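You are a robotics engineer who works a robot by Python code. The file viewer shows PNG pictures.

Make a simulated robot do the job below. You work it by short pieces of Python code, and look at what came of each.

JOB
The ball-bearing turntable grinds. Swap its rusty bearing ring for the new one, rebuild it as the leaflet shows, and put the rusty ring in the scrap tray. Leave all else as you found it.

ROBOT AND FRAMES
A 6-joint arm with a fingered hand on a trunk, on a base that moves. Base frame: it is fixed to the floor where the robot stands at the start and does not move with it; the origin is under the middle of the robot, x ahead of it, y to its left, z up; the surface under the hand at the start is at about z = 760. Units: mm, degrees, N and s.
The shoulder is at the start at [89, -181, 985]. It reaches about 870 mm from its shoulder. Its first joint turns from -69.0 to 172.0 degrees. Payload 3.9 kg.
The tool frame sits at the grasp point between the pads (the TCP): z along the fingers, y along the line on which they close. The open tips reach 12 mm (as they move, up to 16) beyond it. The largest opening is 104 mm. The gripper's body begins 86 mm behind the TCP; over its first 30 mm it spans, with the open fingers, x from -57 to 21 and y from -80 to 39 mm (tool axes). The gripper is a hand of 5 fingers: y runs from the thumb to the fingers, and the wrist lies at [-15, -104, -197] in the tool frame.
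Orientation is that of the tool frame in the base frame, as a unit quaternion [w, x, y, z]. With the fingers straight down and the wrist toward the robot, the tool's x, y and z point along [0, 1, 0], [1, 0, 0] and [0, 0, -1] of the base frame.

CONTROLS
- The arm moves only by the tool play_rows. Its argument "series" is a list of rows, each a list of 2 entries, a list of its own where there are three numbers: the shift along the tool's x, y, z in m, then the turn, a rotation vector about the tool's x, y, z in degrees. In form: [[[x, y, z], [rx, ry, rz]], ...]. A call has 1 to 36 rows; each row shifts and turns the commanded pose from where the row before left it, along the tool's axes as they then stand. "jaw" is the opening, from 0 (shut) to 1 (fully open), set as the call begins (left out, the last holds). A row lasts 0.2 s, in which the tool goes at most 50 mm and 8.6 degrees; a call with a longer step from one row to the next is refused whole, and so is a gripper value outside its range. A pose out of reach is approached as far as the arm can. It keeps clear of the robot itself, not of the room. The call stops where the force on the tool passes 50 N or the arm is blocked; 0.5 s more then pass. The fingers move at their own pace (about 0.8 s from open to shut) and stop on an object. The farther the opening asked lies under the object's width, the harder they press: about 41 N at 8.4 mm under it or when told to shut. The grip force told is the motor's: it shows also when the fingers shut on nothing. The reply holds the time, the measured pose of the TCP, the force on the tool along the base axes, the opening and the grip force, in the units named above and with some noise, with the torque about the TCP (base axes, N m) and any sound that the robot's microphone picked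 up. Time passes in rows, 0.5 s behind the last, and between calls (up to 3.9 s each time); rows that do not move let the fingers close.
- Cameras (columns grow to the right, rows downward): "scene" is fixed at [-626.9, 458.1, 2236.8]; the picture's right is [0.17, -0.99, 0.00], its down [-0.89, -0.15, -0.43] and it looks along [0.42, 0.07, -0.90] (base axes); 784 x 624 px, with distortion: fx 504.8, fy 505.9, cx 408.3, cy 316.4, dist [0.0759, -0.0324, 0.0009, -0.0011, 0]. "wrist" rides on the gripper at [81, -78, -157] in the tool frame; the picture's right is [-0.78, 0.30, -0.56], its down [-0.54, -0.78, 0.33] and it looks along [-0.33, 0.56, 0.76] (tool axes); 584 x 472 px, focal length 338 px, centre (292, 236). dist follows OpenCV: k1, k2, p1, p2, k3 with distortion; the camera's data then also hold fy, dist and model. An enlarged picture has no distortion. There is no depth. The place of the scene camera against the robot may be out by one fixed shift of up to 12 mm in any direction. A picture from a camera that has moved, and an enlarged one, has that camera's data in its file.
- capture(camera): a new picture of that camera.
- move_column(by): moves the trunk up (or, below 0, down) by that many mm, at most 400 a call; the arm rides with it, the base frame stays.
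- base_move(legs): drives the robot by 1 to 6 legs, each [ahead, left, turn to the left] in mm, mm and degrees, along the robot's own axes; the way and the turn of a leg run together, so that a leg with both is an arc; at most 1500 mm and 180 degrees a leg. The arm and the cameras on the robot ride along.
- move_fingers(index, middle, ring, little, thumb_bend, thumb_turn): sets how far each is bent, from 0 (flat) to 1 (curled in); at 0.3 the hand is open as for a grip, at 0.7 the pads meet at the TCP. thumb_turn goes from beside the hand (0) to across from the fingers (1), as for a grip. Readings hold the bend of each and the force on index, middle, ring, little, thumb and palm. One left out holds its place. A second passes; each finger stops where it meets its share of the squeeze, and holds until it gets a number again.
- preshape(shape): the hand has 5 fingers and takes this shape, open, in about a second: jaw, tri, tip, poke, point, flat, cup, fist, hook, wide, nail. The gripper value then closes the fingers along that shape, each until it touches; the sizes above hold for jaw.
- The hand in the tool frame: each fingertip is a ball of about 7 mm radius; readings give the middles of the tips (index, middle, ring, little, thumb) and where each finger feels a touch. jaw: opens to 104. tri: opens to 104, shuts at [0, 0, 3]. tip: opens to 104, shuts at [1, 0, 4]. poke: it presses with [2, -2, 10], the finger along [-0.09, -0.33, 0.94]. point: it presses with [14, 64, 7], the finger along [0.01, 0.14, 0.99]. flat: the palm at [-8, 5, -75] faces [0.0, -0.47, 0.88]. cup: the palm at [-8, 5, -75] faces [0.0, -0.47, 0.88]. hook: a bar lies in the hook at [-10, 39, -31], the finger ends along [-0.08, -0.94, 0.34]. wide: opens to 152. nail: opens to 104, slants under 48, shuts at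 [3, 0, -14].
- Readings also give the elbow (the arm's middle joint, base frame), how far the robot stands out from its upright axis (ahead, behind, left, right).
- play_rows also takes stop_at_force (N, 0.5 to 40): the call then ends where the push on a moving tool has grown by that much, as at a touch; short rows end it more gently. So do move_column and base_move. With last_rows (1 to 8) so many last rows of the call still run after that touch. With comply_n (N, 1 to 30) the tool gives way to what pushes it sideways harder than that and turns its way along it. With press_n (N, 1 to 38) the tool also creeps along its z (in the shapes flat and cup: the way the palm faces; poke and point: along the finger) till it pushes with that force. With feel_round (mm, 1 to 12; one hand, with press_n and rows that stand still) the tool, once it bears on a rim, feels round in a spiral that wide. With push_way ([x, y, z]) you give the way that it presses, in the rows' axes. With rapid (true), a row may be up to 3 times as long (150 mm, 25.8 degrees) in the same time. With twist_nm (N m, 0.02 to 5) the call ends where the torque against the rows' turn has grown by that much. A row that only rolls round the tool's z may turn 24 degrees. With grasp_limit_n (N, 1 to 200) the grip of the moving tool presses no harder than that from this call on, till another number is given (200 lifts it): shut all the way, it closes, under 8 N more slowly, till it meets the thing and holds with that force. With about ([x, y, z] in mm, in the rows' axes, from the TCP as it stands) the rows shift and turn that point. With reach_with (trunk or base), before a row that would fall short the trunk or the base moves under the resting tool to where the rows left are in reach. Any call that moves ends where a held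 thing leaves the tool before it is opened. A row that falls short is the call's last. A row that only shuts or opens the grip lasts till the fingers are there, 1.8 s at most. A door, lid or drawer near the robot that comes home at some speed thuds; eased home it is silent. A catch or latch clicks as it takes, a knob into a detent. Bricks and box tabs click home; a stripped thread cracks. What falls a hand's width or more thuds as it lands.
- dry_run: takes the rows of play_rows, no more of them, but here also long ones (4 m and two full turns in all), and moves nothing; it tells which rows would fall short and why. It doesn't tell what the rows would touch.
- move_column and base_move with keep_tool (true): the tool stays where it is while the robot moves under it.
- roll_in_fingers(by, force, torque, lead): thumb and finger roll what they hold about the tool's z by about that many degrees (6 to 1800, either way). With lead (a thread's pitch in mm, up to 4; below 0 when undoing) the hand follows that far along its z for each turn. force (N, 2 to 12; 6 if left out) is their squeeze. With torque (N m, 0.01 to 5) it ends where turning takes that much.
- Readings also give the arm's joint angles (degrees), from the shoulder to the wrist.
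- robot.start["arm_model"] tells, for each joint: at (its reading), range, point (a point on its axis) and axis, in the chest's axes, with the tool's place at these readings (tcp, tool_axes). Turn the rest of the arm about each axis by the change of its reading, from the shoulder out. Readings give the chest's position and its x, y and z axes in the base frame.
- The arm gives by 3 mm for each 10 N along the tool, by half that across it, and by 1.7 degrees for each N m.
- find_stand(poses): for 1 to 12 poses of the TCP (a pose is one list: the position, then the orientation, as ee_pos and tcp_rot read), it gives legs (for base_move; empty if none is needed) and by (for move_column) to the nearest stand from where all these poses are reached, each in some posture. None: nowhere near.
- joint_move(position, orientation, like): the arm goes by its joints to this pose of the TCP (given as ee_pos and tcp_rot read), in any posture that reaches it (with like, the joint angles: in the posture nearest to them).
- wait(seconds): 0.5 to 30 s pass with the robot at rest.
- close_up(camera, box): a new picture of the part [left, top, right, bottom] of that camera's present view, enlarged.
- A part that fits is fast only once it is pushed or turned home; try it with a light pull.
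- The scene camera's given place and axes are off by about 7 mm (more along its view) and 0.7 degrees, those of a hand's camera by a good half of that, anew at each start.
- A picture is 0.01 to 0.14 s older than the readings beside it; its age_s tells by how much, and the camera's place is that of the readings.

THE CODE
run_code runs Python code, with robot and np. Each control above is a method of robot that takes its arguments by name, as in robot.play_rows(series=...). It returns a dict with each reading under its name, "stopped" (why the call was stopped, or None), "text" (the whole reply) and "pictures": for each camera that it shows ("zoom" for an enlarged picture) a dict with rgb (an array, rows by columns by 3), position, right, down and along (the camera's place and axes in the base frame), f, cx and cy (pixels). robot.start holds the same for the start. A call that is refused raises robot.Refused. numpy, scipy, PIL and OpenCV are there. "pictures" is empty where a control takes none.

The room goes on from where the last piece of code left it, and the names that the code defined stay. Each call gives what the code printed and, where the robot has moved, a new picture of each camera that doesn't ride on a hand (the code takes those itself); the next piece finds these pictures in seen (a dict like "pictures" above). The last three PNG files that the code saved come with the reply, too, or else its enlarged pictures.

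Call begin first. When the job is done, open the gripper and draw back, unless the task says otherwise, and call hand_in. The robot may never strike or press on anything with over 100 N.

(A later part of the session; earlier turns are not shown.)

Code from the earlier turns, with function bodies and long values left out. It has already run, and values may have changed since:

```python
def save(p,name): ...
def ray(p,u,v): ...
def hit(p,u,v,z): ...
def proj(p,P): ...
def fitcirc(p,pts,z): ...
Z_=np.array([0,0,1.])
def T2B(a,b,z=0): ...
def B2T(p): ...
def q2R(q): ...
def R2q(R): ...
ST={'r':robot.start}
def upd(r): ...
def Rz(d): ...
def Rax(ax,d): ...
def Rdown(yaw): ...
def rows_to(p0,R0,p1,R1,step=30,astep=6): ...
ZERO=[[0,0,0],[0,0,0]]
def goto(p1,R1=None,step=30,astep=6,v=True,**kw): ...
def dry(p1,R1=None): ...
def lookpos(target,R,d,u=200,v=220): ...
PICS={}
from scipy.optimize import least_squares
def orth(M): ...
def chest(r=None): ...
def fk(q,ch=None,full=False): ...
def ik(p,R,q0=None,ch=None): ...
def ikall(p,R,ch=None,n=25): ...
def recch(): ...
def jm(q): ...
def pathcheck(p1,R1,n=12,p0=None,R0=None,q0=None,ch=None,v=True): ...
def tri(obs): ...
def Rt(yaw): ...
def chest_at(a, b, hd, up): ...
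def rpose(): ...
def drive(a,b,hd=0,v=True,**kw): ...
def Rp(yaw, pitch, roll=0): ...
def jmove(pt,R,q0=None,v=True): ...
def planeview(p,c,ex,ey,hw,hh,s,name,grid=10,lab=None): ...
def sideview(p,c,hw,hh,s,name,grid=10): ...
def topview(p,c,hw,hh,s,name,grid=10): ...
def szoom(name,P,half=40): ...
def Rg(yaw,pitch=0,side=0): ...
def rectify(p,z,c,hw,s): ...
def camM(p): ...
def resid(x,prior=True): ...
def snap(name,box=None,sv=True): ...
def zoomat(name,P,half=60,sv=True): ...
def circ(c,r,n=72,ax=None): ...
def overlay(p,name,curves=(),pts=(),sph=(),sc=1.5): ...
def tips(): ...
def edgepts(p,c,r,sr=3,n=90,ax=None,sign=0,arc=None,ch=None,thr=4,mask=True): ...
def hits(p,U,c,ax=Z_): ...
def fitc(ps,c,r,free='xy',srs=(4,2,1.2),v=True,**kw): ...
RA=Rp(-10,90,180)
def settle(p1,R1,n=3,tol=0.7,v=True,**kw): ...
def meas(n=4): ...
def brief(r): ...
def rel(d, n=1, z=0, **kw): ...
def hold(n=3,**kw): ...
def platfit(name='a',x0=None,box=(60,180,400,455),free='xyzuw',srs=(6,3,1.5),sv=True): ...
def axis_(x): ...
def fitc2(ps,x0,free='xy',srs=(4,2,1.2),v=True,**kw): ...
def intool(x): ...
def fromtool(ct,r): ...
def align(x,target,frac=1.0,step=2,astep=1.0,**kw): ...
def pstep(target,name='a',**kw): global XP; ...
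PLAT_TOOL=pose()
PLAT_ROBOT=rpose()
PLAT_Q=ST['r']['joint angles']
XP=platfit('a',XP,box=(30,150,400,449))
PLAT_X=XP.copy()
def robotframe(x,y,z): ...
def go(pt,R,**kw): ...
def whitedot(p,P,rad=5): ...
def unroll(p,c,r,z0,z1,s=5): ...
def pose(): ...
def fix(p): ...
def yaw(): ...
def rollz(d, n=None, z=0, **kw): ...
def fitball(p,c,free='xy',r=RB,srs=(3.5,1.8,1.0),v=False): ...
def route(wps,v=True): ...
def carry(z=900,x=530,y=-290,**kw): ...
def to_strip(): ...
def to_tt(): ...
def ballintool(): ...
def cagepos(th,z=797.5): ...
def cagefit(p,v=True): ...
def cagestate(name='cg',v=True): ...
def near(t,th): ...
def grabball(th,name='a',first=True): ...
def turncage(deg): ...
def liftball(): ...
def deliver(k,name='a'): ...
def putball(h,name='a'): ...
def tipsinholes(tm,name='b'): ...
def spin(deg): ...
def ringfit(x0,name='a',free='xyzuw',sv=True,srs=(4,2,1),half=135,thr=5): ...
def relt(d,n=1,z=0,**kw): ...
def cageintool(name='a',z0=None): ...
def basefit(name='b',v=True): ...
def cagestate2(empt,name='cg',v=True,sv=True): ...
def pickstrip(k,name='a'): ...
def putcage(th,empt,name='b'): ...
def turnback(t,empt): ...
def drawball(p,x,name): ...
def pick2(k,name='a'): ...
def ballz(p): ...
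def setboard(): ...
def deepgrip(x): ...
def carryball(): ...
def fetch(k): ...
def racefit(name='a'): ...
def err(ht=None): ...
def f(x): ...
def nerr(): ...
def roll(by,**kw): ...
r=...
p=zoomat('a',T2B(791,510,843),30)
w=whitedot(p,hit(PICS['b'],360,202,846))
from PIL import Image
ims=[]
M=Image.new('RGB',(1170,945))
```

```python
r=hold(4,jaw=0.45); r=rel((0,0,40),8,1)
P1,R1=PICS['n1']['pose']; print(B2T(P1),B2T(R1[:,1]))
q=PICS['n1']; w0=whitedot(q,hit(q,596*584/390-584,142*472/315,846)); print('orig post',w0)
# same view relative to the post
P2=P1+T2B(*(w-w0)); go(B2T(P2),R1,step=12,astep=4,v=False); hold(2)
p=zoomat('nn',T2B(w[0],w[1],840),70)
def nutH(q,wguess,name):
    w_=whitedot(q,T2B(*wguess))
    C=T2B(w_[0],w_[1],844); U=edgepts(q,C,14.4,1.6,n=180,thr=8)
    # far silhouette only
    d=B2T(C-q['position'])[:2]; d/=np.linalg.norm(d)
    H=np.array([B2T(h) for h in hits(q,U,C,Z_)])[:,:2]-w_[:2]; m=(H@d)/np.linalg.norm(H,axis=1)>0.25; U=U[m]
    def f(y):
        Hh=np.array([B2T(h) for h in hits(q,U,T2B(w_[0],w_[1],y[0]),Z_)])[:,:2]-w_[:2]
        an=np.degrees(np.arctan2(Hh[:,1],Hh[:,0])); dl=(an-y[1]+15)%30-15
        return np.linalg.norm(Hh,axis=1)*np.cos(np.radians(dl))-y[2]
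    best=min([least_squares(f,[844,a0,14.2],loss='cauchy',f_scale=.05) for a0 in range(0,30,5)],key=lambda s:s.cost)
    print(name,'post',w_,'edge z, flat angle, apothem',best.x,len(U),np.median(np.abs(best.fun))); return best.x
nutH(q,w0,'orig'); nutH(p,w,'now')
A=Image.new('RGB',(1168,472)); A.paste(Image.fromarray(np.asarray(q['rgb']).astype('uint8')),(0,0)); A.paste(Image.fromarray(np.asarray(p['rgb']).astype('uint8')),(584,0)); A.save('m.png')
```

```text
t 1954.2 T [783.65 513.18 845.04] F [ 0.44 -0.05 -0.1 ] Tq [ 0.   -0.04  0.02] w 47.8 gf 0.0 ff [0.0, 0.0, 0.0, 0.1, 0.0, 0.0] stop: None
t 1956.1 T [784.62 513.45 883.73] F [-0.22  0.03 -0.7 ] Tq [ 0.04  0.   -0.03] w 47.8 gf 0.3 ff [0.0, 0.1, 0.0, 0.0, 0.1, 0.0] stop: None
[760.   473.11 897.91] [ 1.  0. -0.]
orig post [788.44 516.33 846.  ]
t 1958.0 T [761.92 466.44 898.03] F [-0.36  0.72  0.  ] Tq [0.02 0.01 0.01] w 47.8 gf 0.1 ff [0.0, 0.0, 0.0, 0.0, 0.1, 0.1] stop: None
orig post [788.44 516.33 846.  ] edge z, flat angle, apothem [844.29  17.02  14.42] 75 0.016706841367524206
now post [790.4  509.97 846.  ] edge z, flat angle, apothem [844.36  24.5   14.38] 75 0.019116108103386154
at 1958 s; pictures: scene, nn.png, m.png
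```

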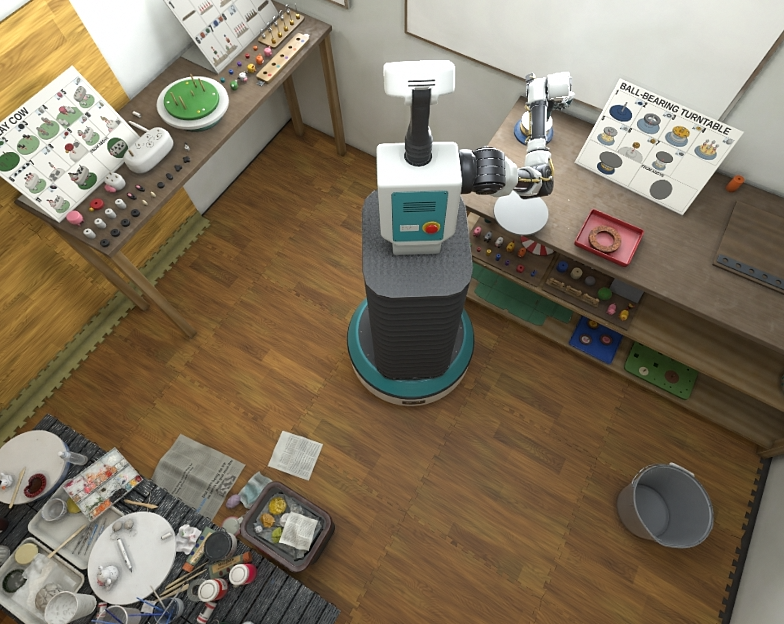

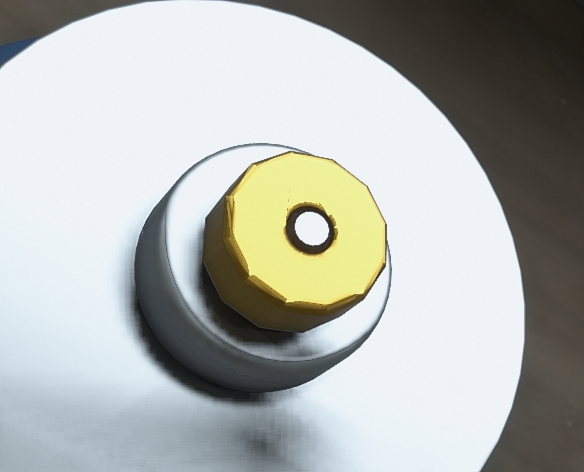

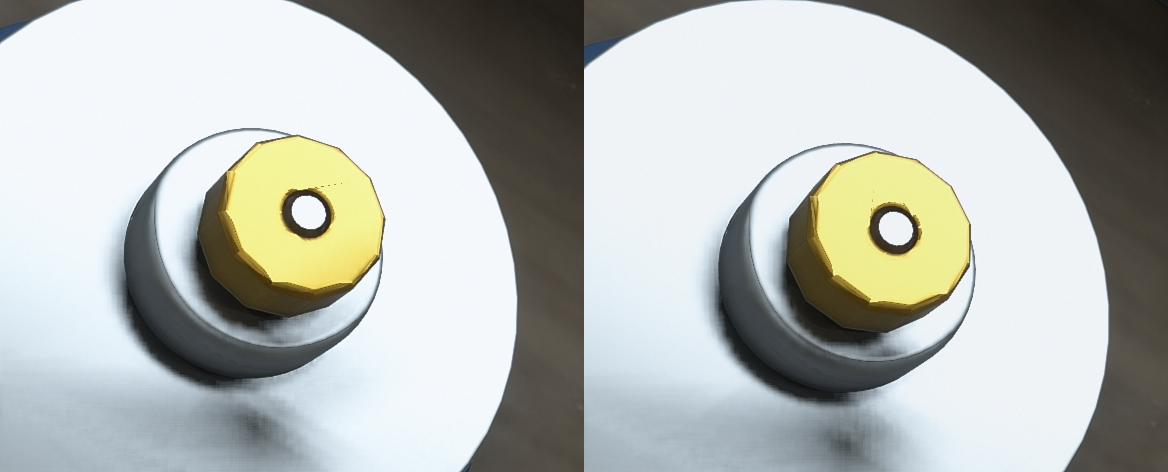

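```python
PN=np.array([790.6,510.1])
r=upd(robot.preshape(shape='tri')); r=hold(4,jaw=0.45)
R=Rt(20); HT2=np.array([0,-1.5,0])
go(B2T(T2B(PN[0],PN[1],880)-R@HT2),R,step=12,astep=4,v=False)
go(B2T(T2B(PN[0],PN[1],860)-R@HT2),R,step=6,v=False,stop_at_force=3); hold(2)
p=zoomat('a',T2B(PN[0],PN[1],843),70); w=whitedot(p,T2B(PN[0],PN[1],846)); print(w); N0=nutH(p,w,'now')
PN=(PN+w[:2])/2
e=PN-B2T(pose()[0]+pose()[1]@HT2)[:2]; print(e); dd=e*.7 if np.linalg.norm(e)>0.7 else (0,0)
r=rel((dd[0],dd[1],845.3-pose()[0][2]),14,2,stop_at_force=2)
p=zoomat('b',T2B(PN[0],PN[1],843),70); w=whitedot(p,T2B(PN[0],PN[1],846)); print(w, intool(np.r_[w,0,0,0])[0]); print(ST['r']['fingertips'])
```

```text
t 1961.2 T [761.92 466.56 897.98] F [-0.4   0.81  0.3 ] Tq [ 0.    0.   -0.01] w 47.2 gf 0.0 ff [0.1, 0.0, 0.0, 0.0, 0.0, 0.0] stop: None
t 1964.4 T [791.53 510.04 860.7 ] F [-0.2   0.57  0.3 ] Tq [-0.    0.03  0.01] w 47.2 gf 0.1 ff [0.0, 0.1, 0.0, 0.1, 0.0, 0.0] stop: None
[789.85 510.22 846.  ]
now post [789.85 510.22 846.  ] edge z, flat angle, apothem [844.35  24.33  14.34] 75 0.00997635375256678
[0.1  0.63]
t 1967.8 T [793.2  510.87 845.1 ] F [-0.19 -0.07  0.3 ] Tq [-0.01 -0.03  0.02] w 47.2 gf 0.0 ff [0.0, 0.0, 0.0, 0.0, 0.0, 0.0] stop: None
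[791.2 511.  846. ] [ 0.81 -1.84 -0.9 ]
[[8.2, 30.9, 3.1], [-8.9, 30.9, 4.2], [-25.2, -6.7, -54.6], [-35.7, -8.3, -62.0], [-0.4, -31.4, 4.1]]
at 1968 s; pictures: scene, a.png, b.png
```

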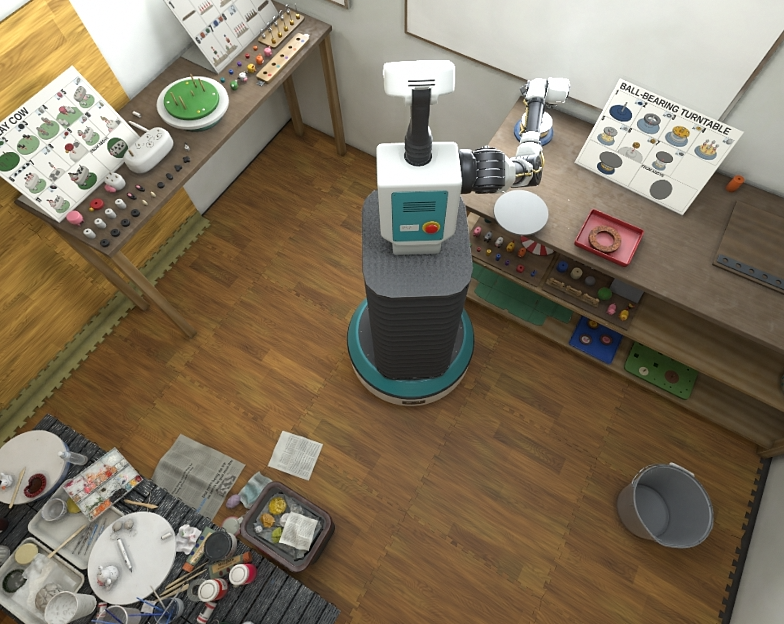

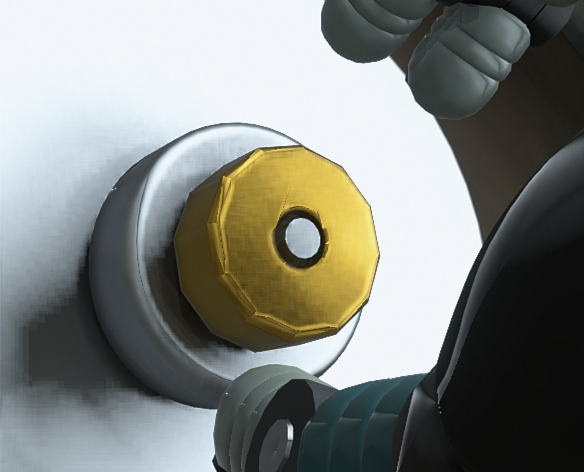

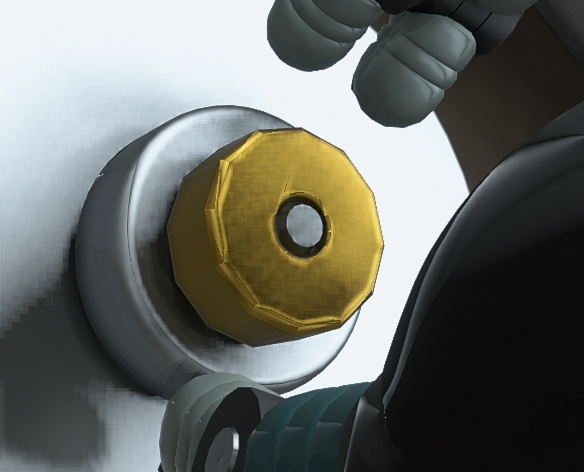

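```python
r=hold(7,jaw=0.0,grasp_limit_n=18); print(r.get('touch'),B2T(r['mean force']),r['ft_torque'])
pz=zoomat('x',T2B(PN[0],PN[1],843),70,False); w=whitedot(pz,T2B(PN[0],PN[1],846)); ct=intool(np.r_[w,0,0,0])[0]; print(ct)
if np.linalg.norm(r['mean force'][:2])<4:
    for i in range(5):
        r=upd(robot.play_rows(series=[[[0,0,0],[0,0,1.5]]]*4+[ZERO]*2,about=[float(ct[0]*.5),float(ct[1]),0],twist_nm=0.2,stop_at_force=4))
        print(round(yaw(),1),r['ft_torque'],B2T(r['ft_force']),r['grip_width'],r['finger forces'],r['stopped'])
        if r['stopped'] or r['ft_torque'][2]>0.22: break
p=zoomat('a',T2B(PN[0],PN[1],843),70); w=whitedot(p,T2B(PN[0],PN[1],846)); nutH(p,w,'now')
```

```text
t 1970.3 T [792.79 510.85 845.13] F [-1.75  0.76 -0.6 ] Tq [0.01 0.05 0.02] w 18.5 gf 17.7 ff [8.4, 6.9, 0.0, 0.0, 17.5, 0.1] stop: None
[[7.1, 12.0, 4.4], [-6.1, 11.4, 3.6], None, None, [0.2, -16.2, 3.2]] [-0.73  0.12  0.1 ] [0.03, 0.04, 0.02]
[ 0.68 -1.42 -0.87]
14.1 [0.02, 0.0, 0.15] [-0.99  3.36  0.5 ] 18.3 [9.5, 7.9, 0.1, 0.0, 17.4, 0.0] None
8.5 [-0.01, -0.01, 0.16] [-0.23 -1.14  0.1 ] 18.4 [11.0, 7.0, 0.0, 0.1, 18.2, 0.1] None
2.2 [0.02, -0.03, 0.25] [-0.18 -3.67 -0.2 ] 18.3 [12.0, 8.3, 0.1, 0.0, 20.7, 0.0] None
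now post [791.03 511.38 846.  ] edge z, flat angle, apothem [844.09  20.9   14.45] 76 0.107384348624052
at 1975 s; pictures: scene, a.png
```

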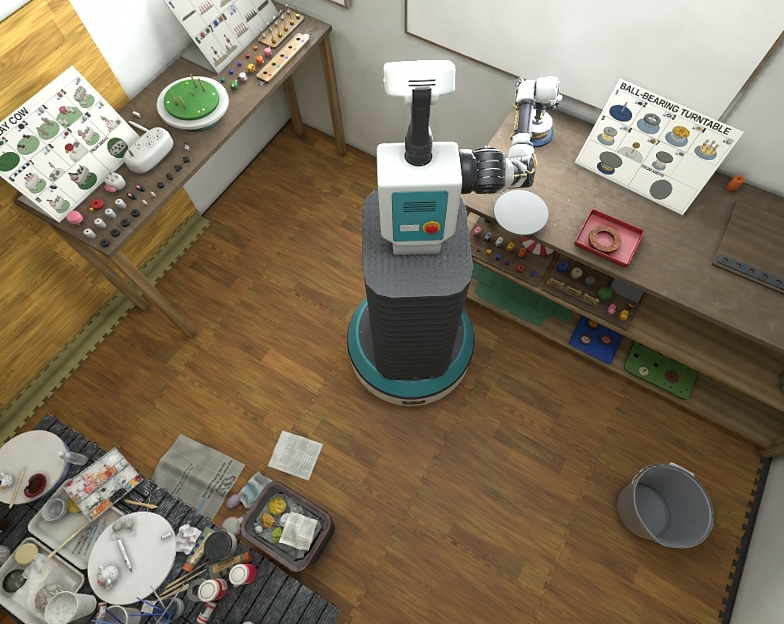

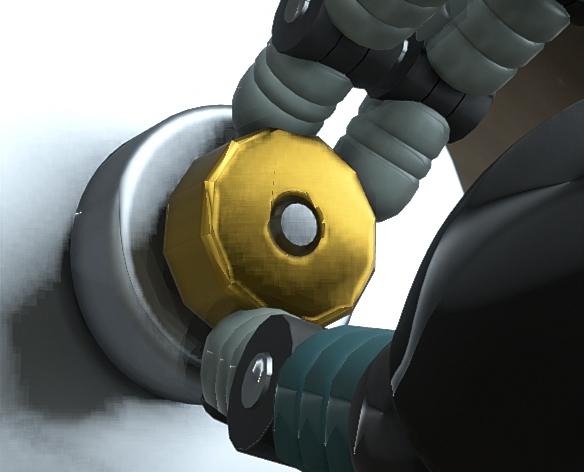

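```python
r=rel((0,-0.8,0),2,2); print(B2T(r['mean force']),r['ft_torque'])
for i in range(3):
    r=upd(robot.play_rows(series=[[[0,0,0],[0,0,1.0]]]*3+[ZERO]*2,about=[float(ct[0]*.5),float(ct[1]),0],twist_nm=0.12,stop_at_force=4))
    print(round(yaw(),1),r['ft_torque'],B2T(r['ft_force']),r['grip_width'],r['finger forces'],r['stopped'],r.get('sound'))
    if r['stopped'] or r['ft_torque'][2]>0.285: break
r=hold(5,jaw=0.45)
p=zoomat('a',T2B(PN[0],PN[1],843),70); w=whitedot(p,T2B(PN[0],PN[1],846)); nutH(p,w,'now')
r=hold(7,jaw=0.0,grasp_limit_n=12); z0=pose()[0][2]
r=rel((0,0,4),10,0,stop_at_force=3.5); r=hold(3); print(r['mean force'],pose()[0][2]-z0)
p=zoomat('b',T2B(PN[0],PN[1],843),70)
r=hold(5,jaw=0.45); r=rel((0,0,45),9,1)
```

```text
t 1976.2 T [792.18 509.2  845.21] F [ 1.11 -4.6   0.1 ] Tq [ 0.03 -0.02  0.26] w 18.3 gf 18.0 ff [12.7, 7.8, 0.0, 0.0, 20.1, 0.0] stop: None
[ 1.22 -3.62 -0.04] [0.02, -0.03, 0.26]
-0.5 [0.01, 0.02, 0.28] [-0.81 -3.69  0.3 ] 18.8 [13.4, 7.0, 0.0, 0.0, 21.3, 0.1] None None
-3.5 [-0.03, 0.0, 0.32] [-0.65 -3.84 -0.4 ] 18.7 [13.0, 7.0, 0.1, 0.1, 21.0, 0.0] None None
t 1980.6 T [792.22 509.38 847.44] F [ 0.51 -0.24 -0.6 ] Tq [0.02 0.02 0.  ] w 46.2 gf 0.0 ff [0.0, 0.0, 0.0, 0.0, 0.1, 0.0] stop: None
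now post [790.83 510.8  846.  ] edge z, flat angle, apothem [844.37  15.15  14.36] 76 0.02082971365994979
t 1983.8 T [792.59 508.26 846.24] F [-0.6  -0.11  1.9 ] Tq [0.01 0.01 0.02] w 22.1 gf 11.5 ff [6.7, 4.4, 0.0, 0.0, 10.1, 0.0] stop: None
t 1986.1 T [791.98 508.18 847.12] F [ 0.03 -1.58 -0.1 ] Tq [0.01 0.   0.  ] w 20.9 gf 12.0 ff [6.5, 4.5, 0.0, 0.1, 10.3, 0.0] stop: stopped in row 9: the force on the tool changed by as much as was asked; the commanded pose now lies on the row's line, as far along as the tool got
t 1986.8 T [791.93 508.19 847.11] F [-0.11 -0.89  0.  ] Tq [ 0.   -0.04 -0.02] w 20.9 gf 12.0 ff [6.5, 4.4, 0.0, 0.0, 10.3, 0.1] stop: None
[-0.15, -1.23, 0.18] 0.8702420026835398
t 1988.8 T [791.22 508.34 847.6 ] F [ 0.59  0.74 -0.4 ] Tq [0.   0.05 0.  ] w 46.9 gf 0.1 ff [0.0, 0.0, 0.1, 0.0, 0.0, 0.0] stop: None
t 1991.0 T [790.35 509.29 891.6 ] F [0.25 0.19 0.2 ] Tq [-0.01 -0.01  0.  ] w 46.9 gf 0.0 ff [0.1, 0.1, 0.0, 0.0, 0.0, 0.0] stop: None
at 1991 s; pictures: scene, a.png, b.png
```

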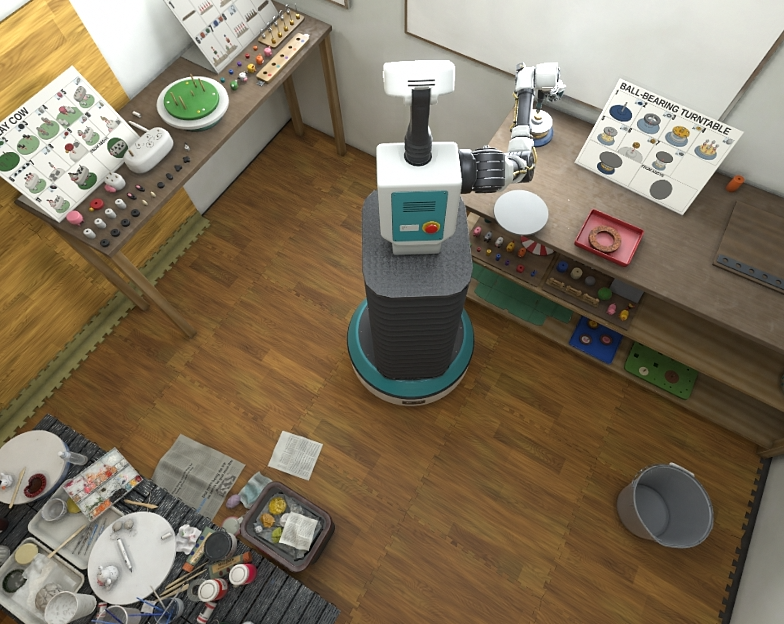

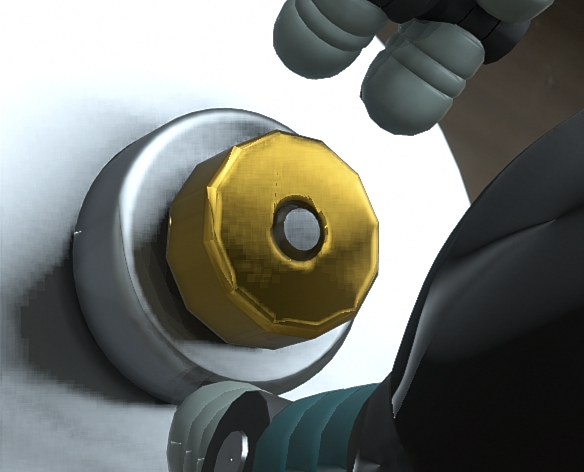

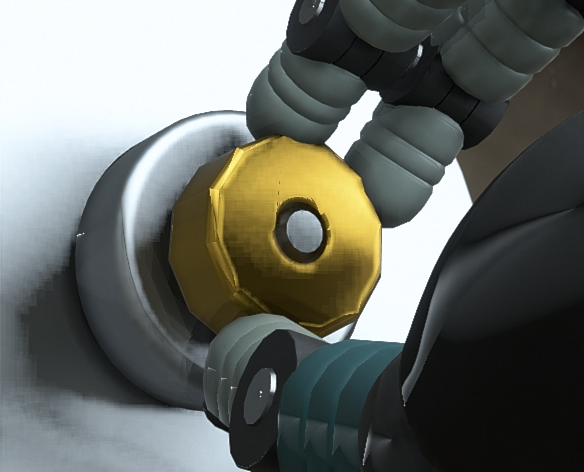

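```python
print(PLAT_X,PLAT_ROBOT,PLAT_Q); print(B2T(PLAT_TOOL[0]),[B2T(PLAT_TOOL[1][:,i]) for i in range(3)])
print([B2T(RA[:,i]) for i in range(3)])
print(XP)
print(ST['r']['trunk travel left (down, up)'])
```

```text
[395.58 391.82 798.85  93.7    0.01   0.04] (np.float64(-290.50083166663256), np.float64(529.6397141463192), 35.400000000000006) [-11.5, 20.9, 0.0, 96.4, -34.8, -45.1, -117.9]
[340.03 385.74 794.53] [array([-0.01, -0.99,  0.12]), array([ 0.11, -0.12, -0.99]), array([0.99, 0.  , 0.11])]
[array([-0.17, -0.98,  0.  ]), array([-0., -0., -1.]), array([ 0.98, -0.17, -0.  ])]
[395.58 391.82 798.85  93.7    0.01   0.04]
[-312.0, 145.0]
at 1991 s; pictures: none, as the robot has not moved
```

```python
carry(z=930); r=upd(robot.preshape(shape='jaw')); r=hold(4,jaw=0.22,grasp_limit_n=200)
route([(-200,560,35.4),(-288,530,35.4)])
R0p=Rp(0,90,180)
for pt in [(270,388,900),(270,388,850),(270,388,797),(341,388,797),(341,388,900),(300,388,950)]:
    q,e=ik(T2B(*pt),R0p,PLAT_Q); print(pt,q,round(e,2),round(jm(q),1))
print(B2T(pose()[0]),ST['r']['joint angles'])
```

```text
t 1997.1 T [630.13 655.08 932.33] F [ 0.23 -0.66  0.8 ] Tq [-0.03 -0.    0.01] w 21.6 gf 0.0 ff [0.0, 0.0, 0.1, 0.0, 0.1, 0.1] stop: None
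robot [-289.64  526.02   35.9 ] stop None t 2000.7 w 21.6 [0.0, 0.0, 0.0, 0.0, 0.0, 0.1]
(270, 388, 900) [ -24.09   33.85    0.    130.38  -15.73  -69.19 -117.23] 0.0 13.6
(270, 388, 850) [ -23.64   26.14    0.    121.96  -20.91  -60.09 -119.41] 0.0 22.0
(270, 388, 797) [ -22.66   20.76    0.    111.9   -26.31  -50.59 -118.07] 0.0 32.1
(341, 388, 797) [ -12.08   25.3     0.    102.2   -18.74  -49.63 -121.25] 0.0 41.8
(341, 388, 900) [ -13.38   38.13    0.    119.74   -7.72  -66.73 -119.65] 0.0 24.3
(300, 388, 950) [ -21.98   50.68    0.    133.46   -5.13  -75.58 -107.63] 0.0 10.5
[309.97 597.99 931.65] [29.3, 9.3, 0.0, 110.5, 2.8, -99.8, 10.5]
at 2001 s; pictures: scene
```

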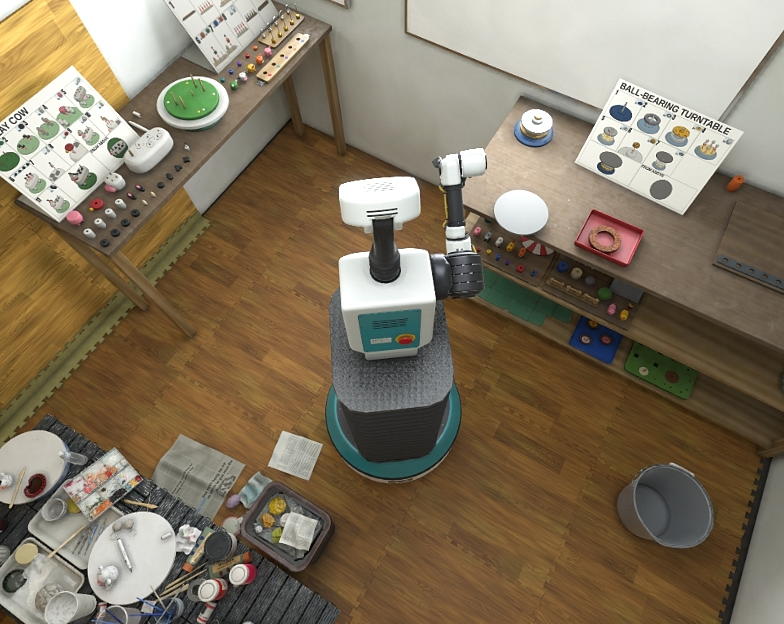

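```python
r=jmove(T2B(300,388,930),R0p,[-20,45,0,128,-7,-72,-113])
go((262,388,900),R0p,step=10,v=False)
go((262,388,830),R0p,step=10,v=True,stop_at_force=4)
p=snap('a'); overlay(p,'a',[circ(T2B(*PLAT_X[:3]),93.7,90)])
print(ST['r']['fingertips'],ST['r']['joint angles'])
```

```text
t 2004.2 T [298.83 385.32 930.71] F [-0.22  0.03  0.  ] Tq [-0.01  0.01 -0.01] w 21.6 gf 0.1 ff [0.0, 0.1, 0.0, 0.0, 0.0, 0.1] stop: None
[-21.1, 43.9, 0.0, 131.5, -8.6, -73.4, -112.6]
t 2009.5 T [262.55 387.22 830.  ] F [0.87 0.84 0.1 ] Tq [-0.03  0.01  0.  ] w 21.6 gf 0.0 ff [0.0, 0.0, 0.0, 0.1, 0.0, 0.0] stop: None
[[6.3, 18.9, 3.9], [-11.6, 18.2, 4.6], [-26.5, 18.9, -0.3], [-41.9, 21.4, -12.0], [0.5, -18.7, 2.8]] [-24.1, 22.4, 0.0, 119.8, -23.9, -57.1, -120.1]
at 2009 s; pictures: scene, a.png
```

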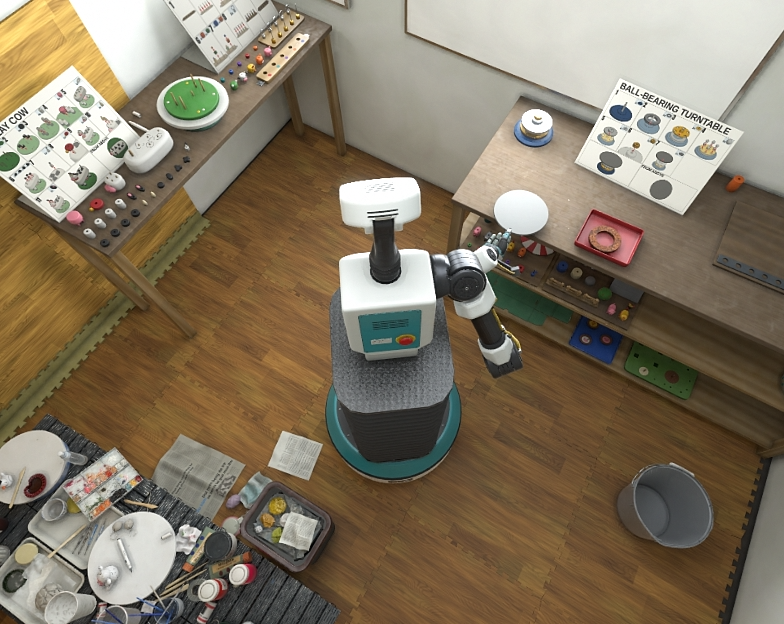

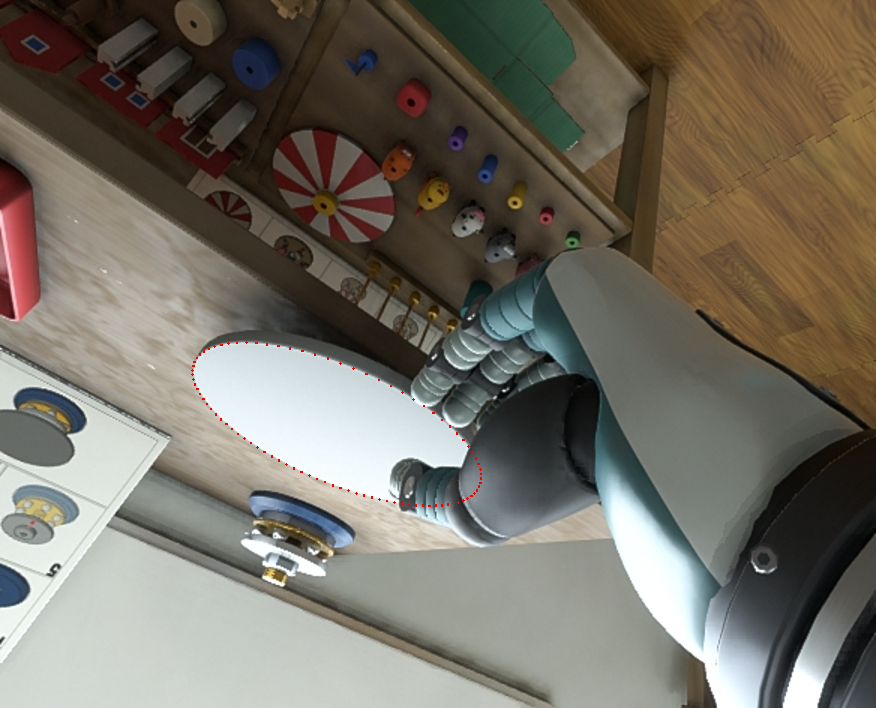

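```python
XP=platfit('a',PLAT_X,box=(100,190,360,400),free='xy',srs=(4,2,1))
go((275,XP[1]-4,797),R0p,step=6,v=True,stop_at_force=3); hold(2)
XP=platfit('a',XP,free='xyz',srs=(4,2,1))
P=B2T(pose()[0]); print(P)
r=rel((20,(XP[1]-4-P[1])*.7,(796.8-P[2])*.7),8,2,stop_at_force=2.5)
zoomat('b',pose()[0],90);
```

```text
fit [393.93 392.14 798.85  93.7    0.01   0.04] n [67] inl 52 med px 0.43
t 2011.3 T [274.77 389.12 796.19] F [-0.06 -0.13 -0.8 ] Tq [ 0.02 -0.    0.01] w 21.6 gf 0.1 ff [0.1, 0.0, 0.0, 0.1, 0.0, 0.0] stop: None
t 2011.8 T [274.54 389.06 796.07] F [ 0.09  0.35 -0.9 ] Tq [-0.04  0.01  0.01] w 21.6 gf 0.1 ff [0.1, 0.1, 0.1, 0.0, 0.0, 0.0] stop: None
fit [395.83 392.28 798.41  93.7    0.01   0.04] n [74] inl 74 med px 0.03
[274.54 389.06 796.07]
t 2014.0 T [295.34 388.14 796.96] F [ 0.71  0.68 -0.4 ] Tq [-0.03 -0.01  0.02] w 21.6 gf 0.0 ff [0.1, 0.0, 0.1, 0.1, 0.0, 0.0] stop: None
at 2014 s; pictures: scene, a.png, b.png
```

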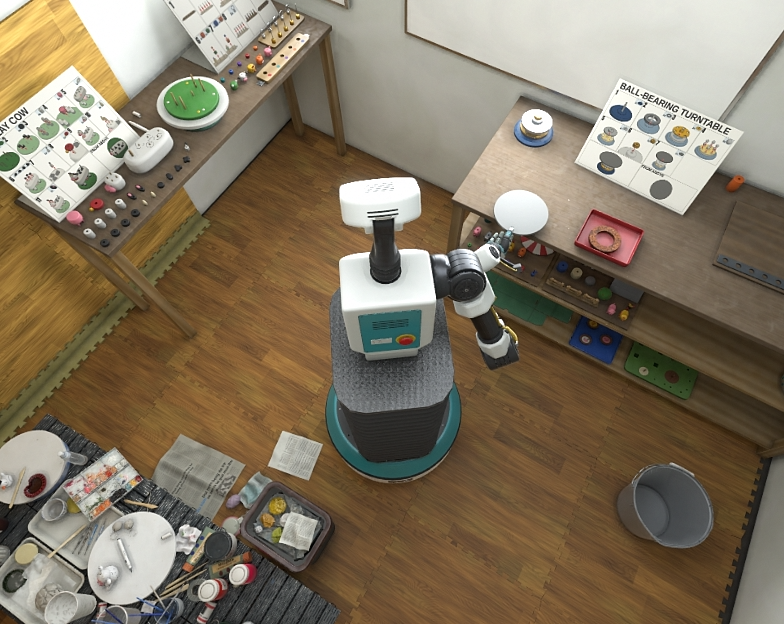

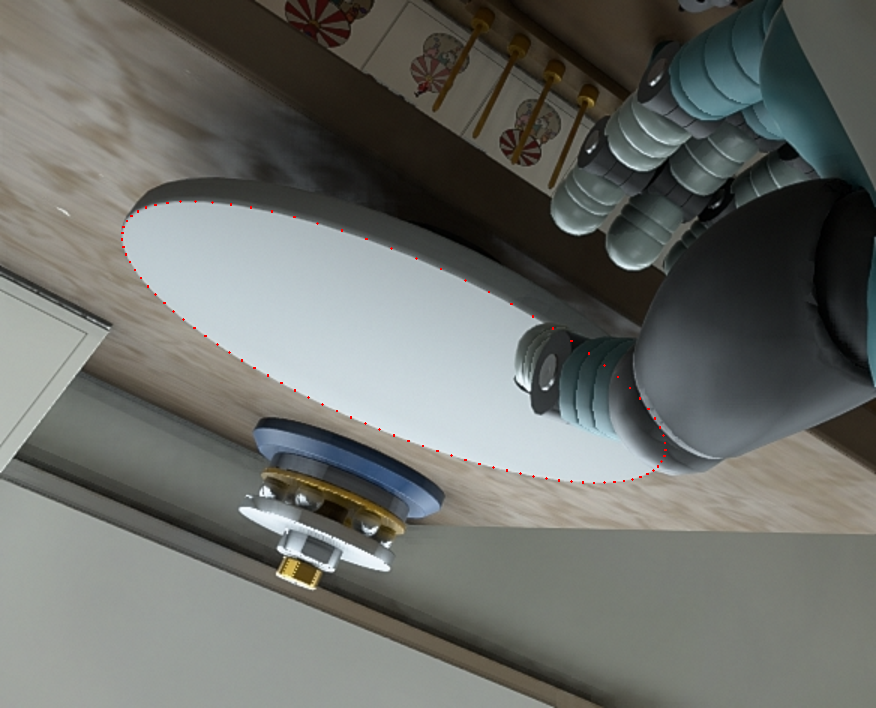

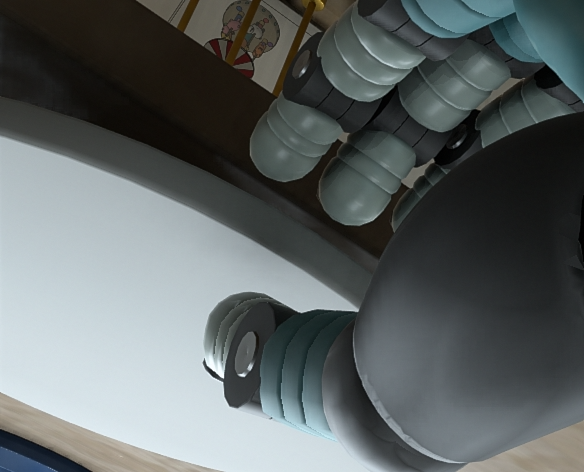

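```python
R1p=R0p@Rz(-6.5); print(B2T(R1p[:,0]))
go((305,388.2,796.6),R1p,step=4,astep=1.5,stop_at_force=2.5)
r=go((341.6,388.2,796.6),R1p,step=3,stop_at_force=2.5)
if not r['stopped']:
    r=hold(4,jaw=0.14); 
    r=hold(6,jaw=0.0,grasp_limit_n=200); print(r.get('touch'),B2T(r['mean force']))
XP=platfit('a',XP); print(intool(XP))
```

```text
[ 0.   -0.99  0.11]
t 2015.7 T [305.54 386.84 796.44] F [0.1 1.2 0.2] Tq [-0.01 -0.03  0.  ] w 21.6 gf 0.1 ff [0.0, 0.0, 0.0, 0.0, 0.1, 0.1] stop: None
t 2019.3 T [339.99 387.82 797.78] F [ 0.03 -0.09  1.3 ] Tq [-0.    0.01 -0.02] w 21.6 gf 0.0 ff [0.0, 0.0, 0.0, 0.0, 0.1, 0.0] stop: None
t 2021.0 T [339.32 387.02 796.66] F [ 0.42 -0.28  0.7 ] Tq [0.03 0.02 0.01] w 12.2 gf 2.6 ff [0.8, 0.0, 0.1, 0.1, 0.1, 0.0] stop: None
t 2022.6 T [340.29 387.62 797.59] F [-1.38 -0.6   0.9 ] Tq [-0.1   0.03 -0.04] w 7.5 gf 40.4 ff [20.7, 7.7, 5.0, 0.0, 34.1, 0.1] stop: None
[[6.8, 8.5, 2.8], [-9.6, 5.1, 2.4], [-25.8, 2.8, 0.0], None, [0.6, -1.1, 1.4]] [-0.75 -0.54  0.38]
fit [396.23 392.15 799.86  93.7   -1.15  -1.41] n [80] inl 80 med px 0.13
(array([-4.23, -2.86, 55.94]), array([ 0.14, -0.99, -0.02]))
at 2023 s; pictures: scene, a.png
```

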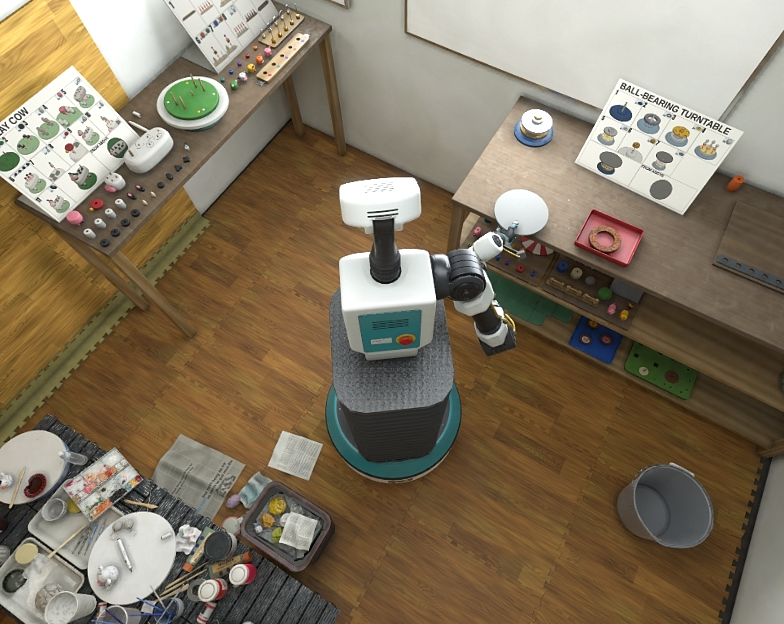

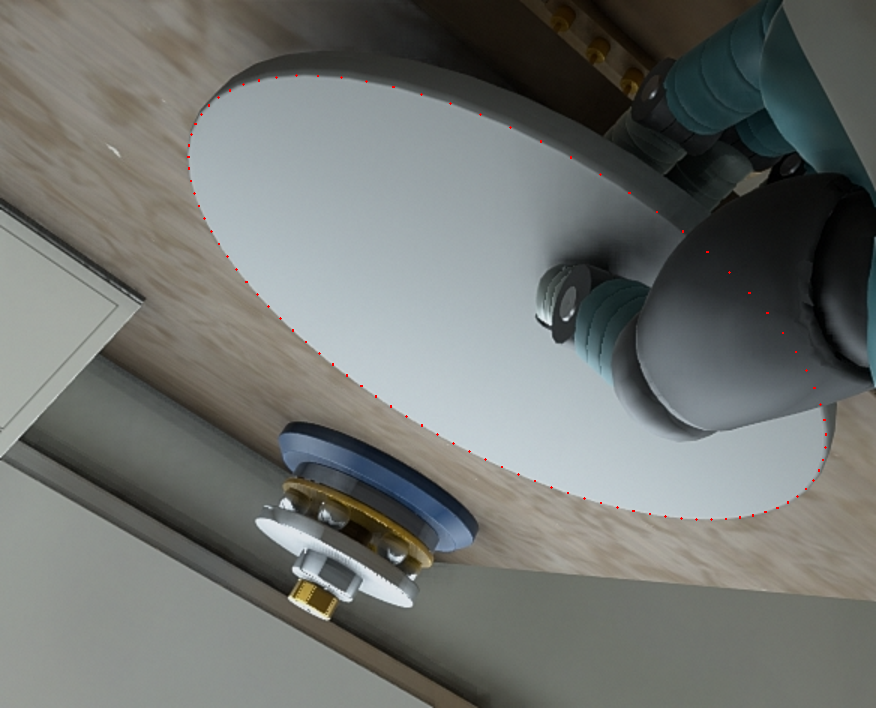

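```python
ct=intool(XP); r=rel((0,0,12),8,3); print(r.get('touch'),r['mean force'])
XP=platfit('a',fromtool(ct,93.7)); print(intool(XP))
pstep([XP[0],XP[1],825],'b')
r=upd(robot.wait(seconds=4)); XP=platfit('b',XP); print(intool(XP),r['finger forces'])
```

```text
t 2024.9 T [340.12 387.25 808.14] F [ 1.02 -0.49 -2.8 ] Tq [-0.    0.16  0.  ] w 6.7 gf 41.1 ff [24.2, 8.1, 4.0, 0.0, 33.2, 0.1] stop: None
[[6.8, 8.1, 4.2], [-9.5, 5.0, 2.7], [-26.9, 1.7, 0.2], None, [0.7, -0.6, -0.3]] [-0.25, -0.04, -3.24]
fit [396.22 393.21 804.84  93.7    5.3   -4.92] n [82] inl 81 med px 0.06
(array([-6.29,  2.3 , 56.11]), array([ 0.2 , -0.98,  0.09]))
t 2027.2 T [339.98 388.46 824.97] F [ 0.57  0.2  -1.8 ] Tq [-0.03  0.16 -0.03] w 6.7 gf 40.9 ff [23.6, 9.0, 4.6, 0.1, 34.4, 0.0] stop: None
   mean F [ 0.02 -0.21 -3.19]
fit [396.5  394.02 825.92  93.7    0.51   0.3 ] n [82] inl 81 med px 0.15
   in tool [-6.02  2.98 56.4 ] [ 10.66 -56.02   5.61]
fit [396.54 394.16 825.3   93.7    1.23   1.84] n [81] inl 81 med px 0.1
(array([-6.27,  3.49, 56.4 ]), array([ 0.16, -0.98,  0.11])) [23.5, 8.9, 5.4, 0.0, 34.8, 0.0]
at 2031 s; pictures: scene, a.png, b.png
```

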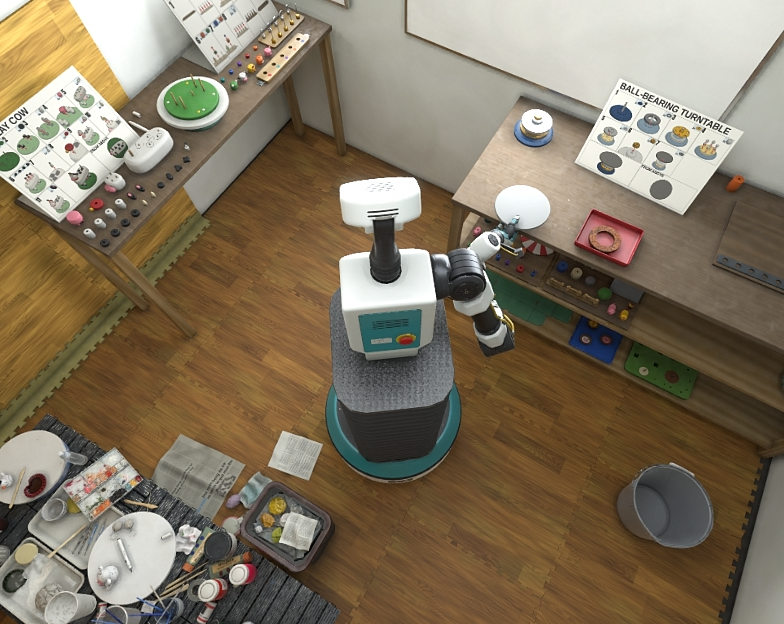

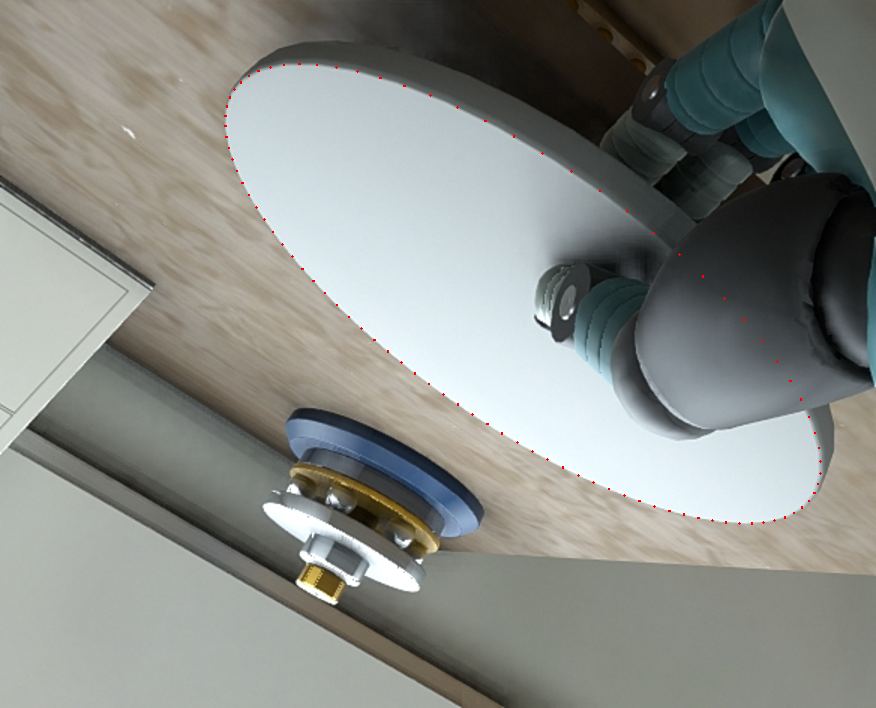

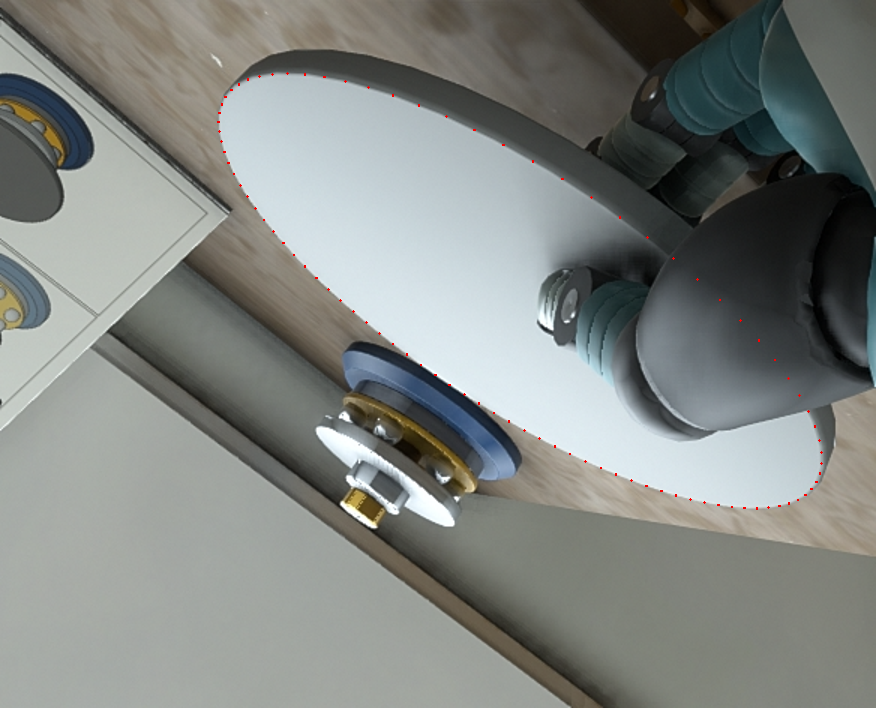

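```python
P,R=pose()
for z in (930,855): print(ik(T2B(424,370,z),R))
ct=intool(XP); Pt=B2T(P)
go((Pt[0]+10,Pt[1],930),R,step=8,v=True); XP=platfit('a',fromtool(ct,93.7)); ct=intool(XP); print(ct,B2T(ST['r']['elbow']))
a,b,h=rpose(); route([(15,650,h)])
XP=platfit('a',fromtool(ct,93.7)); print(intool(XP),ST['r']['finger forces'])
p=snap('b')
```

```text
(array([   0.64,   37.31,    0.  ,  104.76,  -10.81,  -64.15, -132.92]), 3.6343408532195033e-13)
(array([   0.17,   30.06,    0.  ,   93.05,  -19.49,  -52.26, -130.2 ]), 6.631885008812384e-13)
t 2034.4 T [349.48 388.12 929.72] F [-0.59 -0.42 -2.2 ] Tq [-0.    0.18  0.01] w 6.5 gf 41.2 ff [23.3, 9.0, 5.5, 0.0, 34.9, 0.0] stop: None
fit [406.23 393.95 929.37  93.7    2.16   2.45] n [75] inl 74 med px 0.05
(array([-6.51,  4.25, 56.52]), array([ 0.15, -0.98,  0.13])) [-85.64 237.53 925.6 ]
robot [ 11.11 645.21  36.2 ] stop None t 2037.4 w 6.5 [23.3, 9.0, 5.6, 0.1, 35.0, 0.1]
fit [707.89 520.18 929.13  93.7    2.08   2.62] n [82] inl 81 med px 0.08
(array([-6.25,  4.07, 56.05]), array([ 0.15, -0.98,  0.13])) [23.3, 9.0, 5.6, 0.1, 35.0, 0.1]
at 2037 s; pictures: scene, a.png, b.png
```

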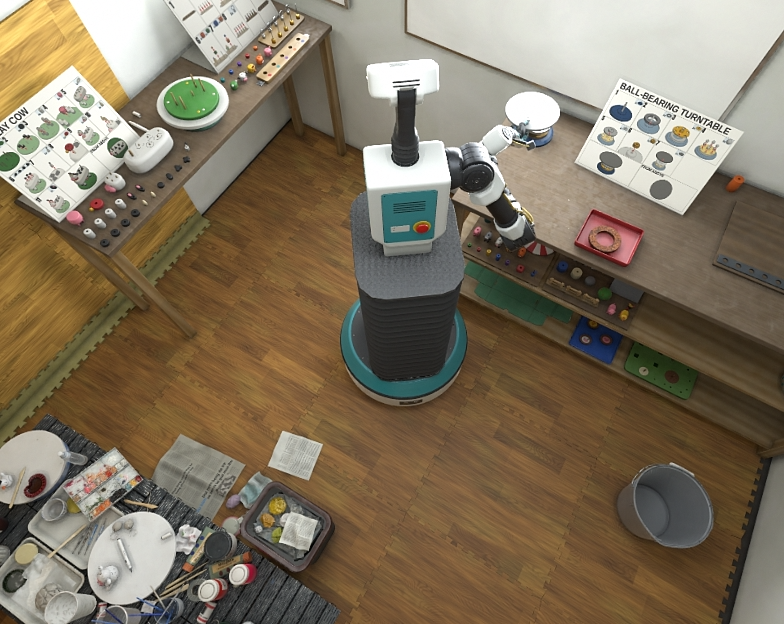

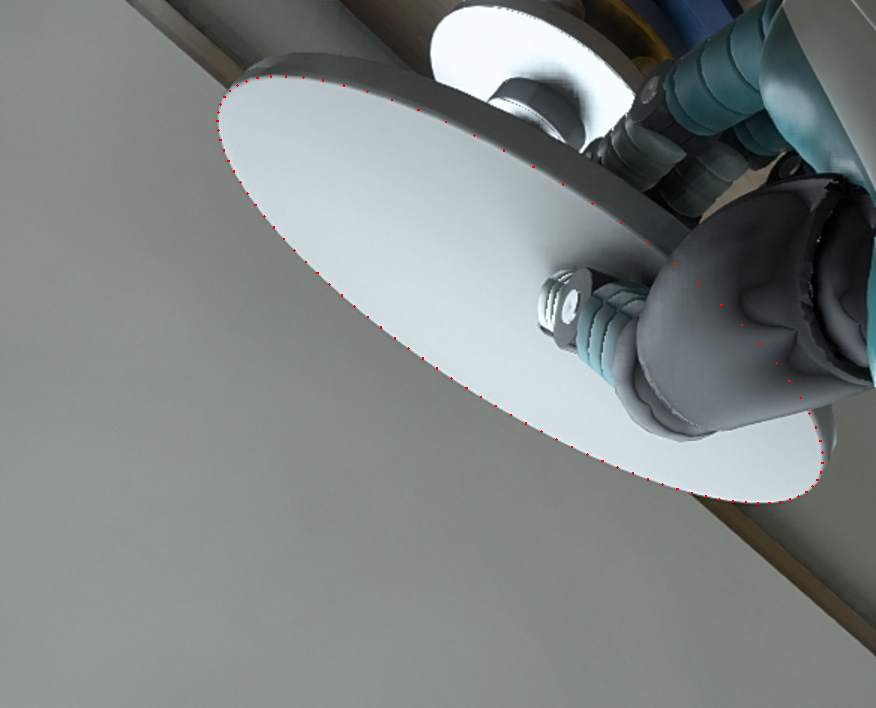

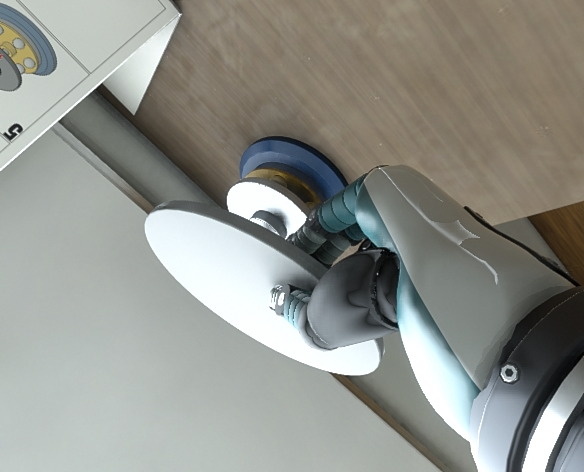

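```python
PN=np.array([790.7,510.4])
pstep([PN[0],PN[1],932],'a',step=5)
p=zoomat('b',T2B(PN[0],PN[1],812),85)
overlay(p,'b',[circ(T2B(PN[0],PN[1],817.0),57.2,72),circ(T2B(PN[0],PN[1],817.5),22,40),circ(T2B(PN[0],PN[1],830),21.5,40),circ(T2B(PN[0],PN[1],760),74.8,72),circ(T2B(PN[0],PN[1],844.3),14.7,24)])
```

```text
t 2041.5 T [732.8  505.17 929.47] F [-0.55  0.65 -2.6 ] Tq [-0.03  0.18 -0.01] w 6.1 gf 41.2 ff [25.0, 8.4, 5.1, 0.0, 35.7, 0.1] stop: None
   mean F [-0.05  0.05 -2.9 ]
fit [788.71 510.16 929.07  93.7    3.31   4.14] n [83] inl 81 med px 0.02
   in tool [-5.8   6.38 55.47] [  4.32 -56.22  10.2 ]
at 2042 s; pictures: scene, a.png, b.png
```

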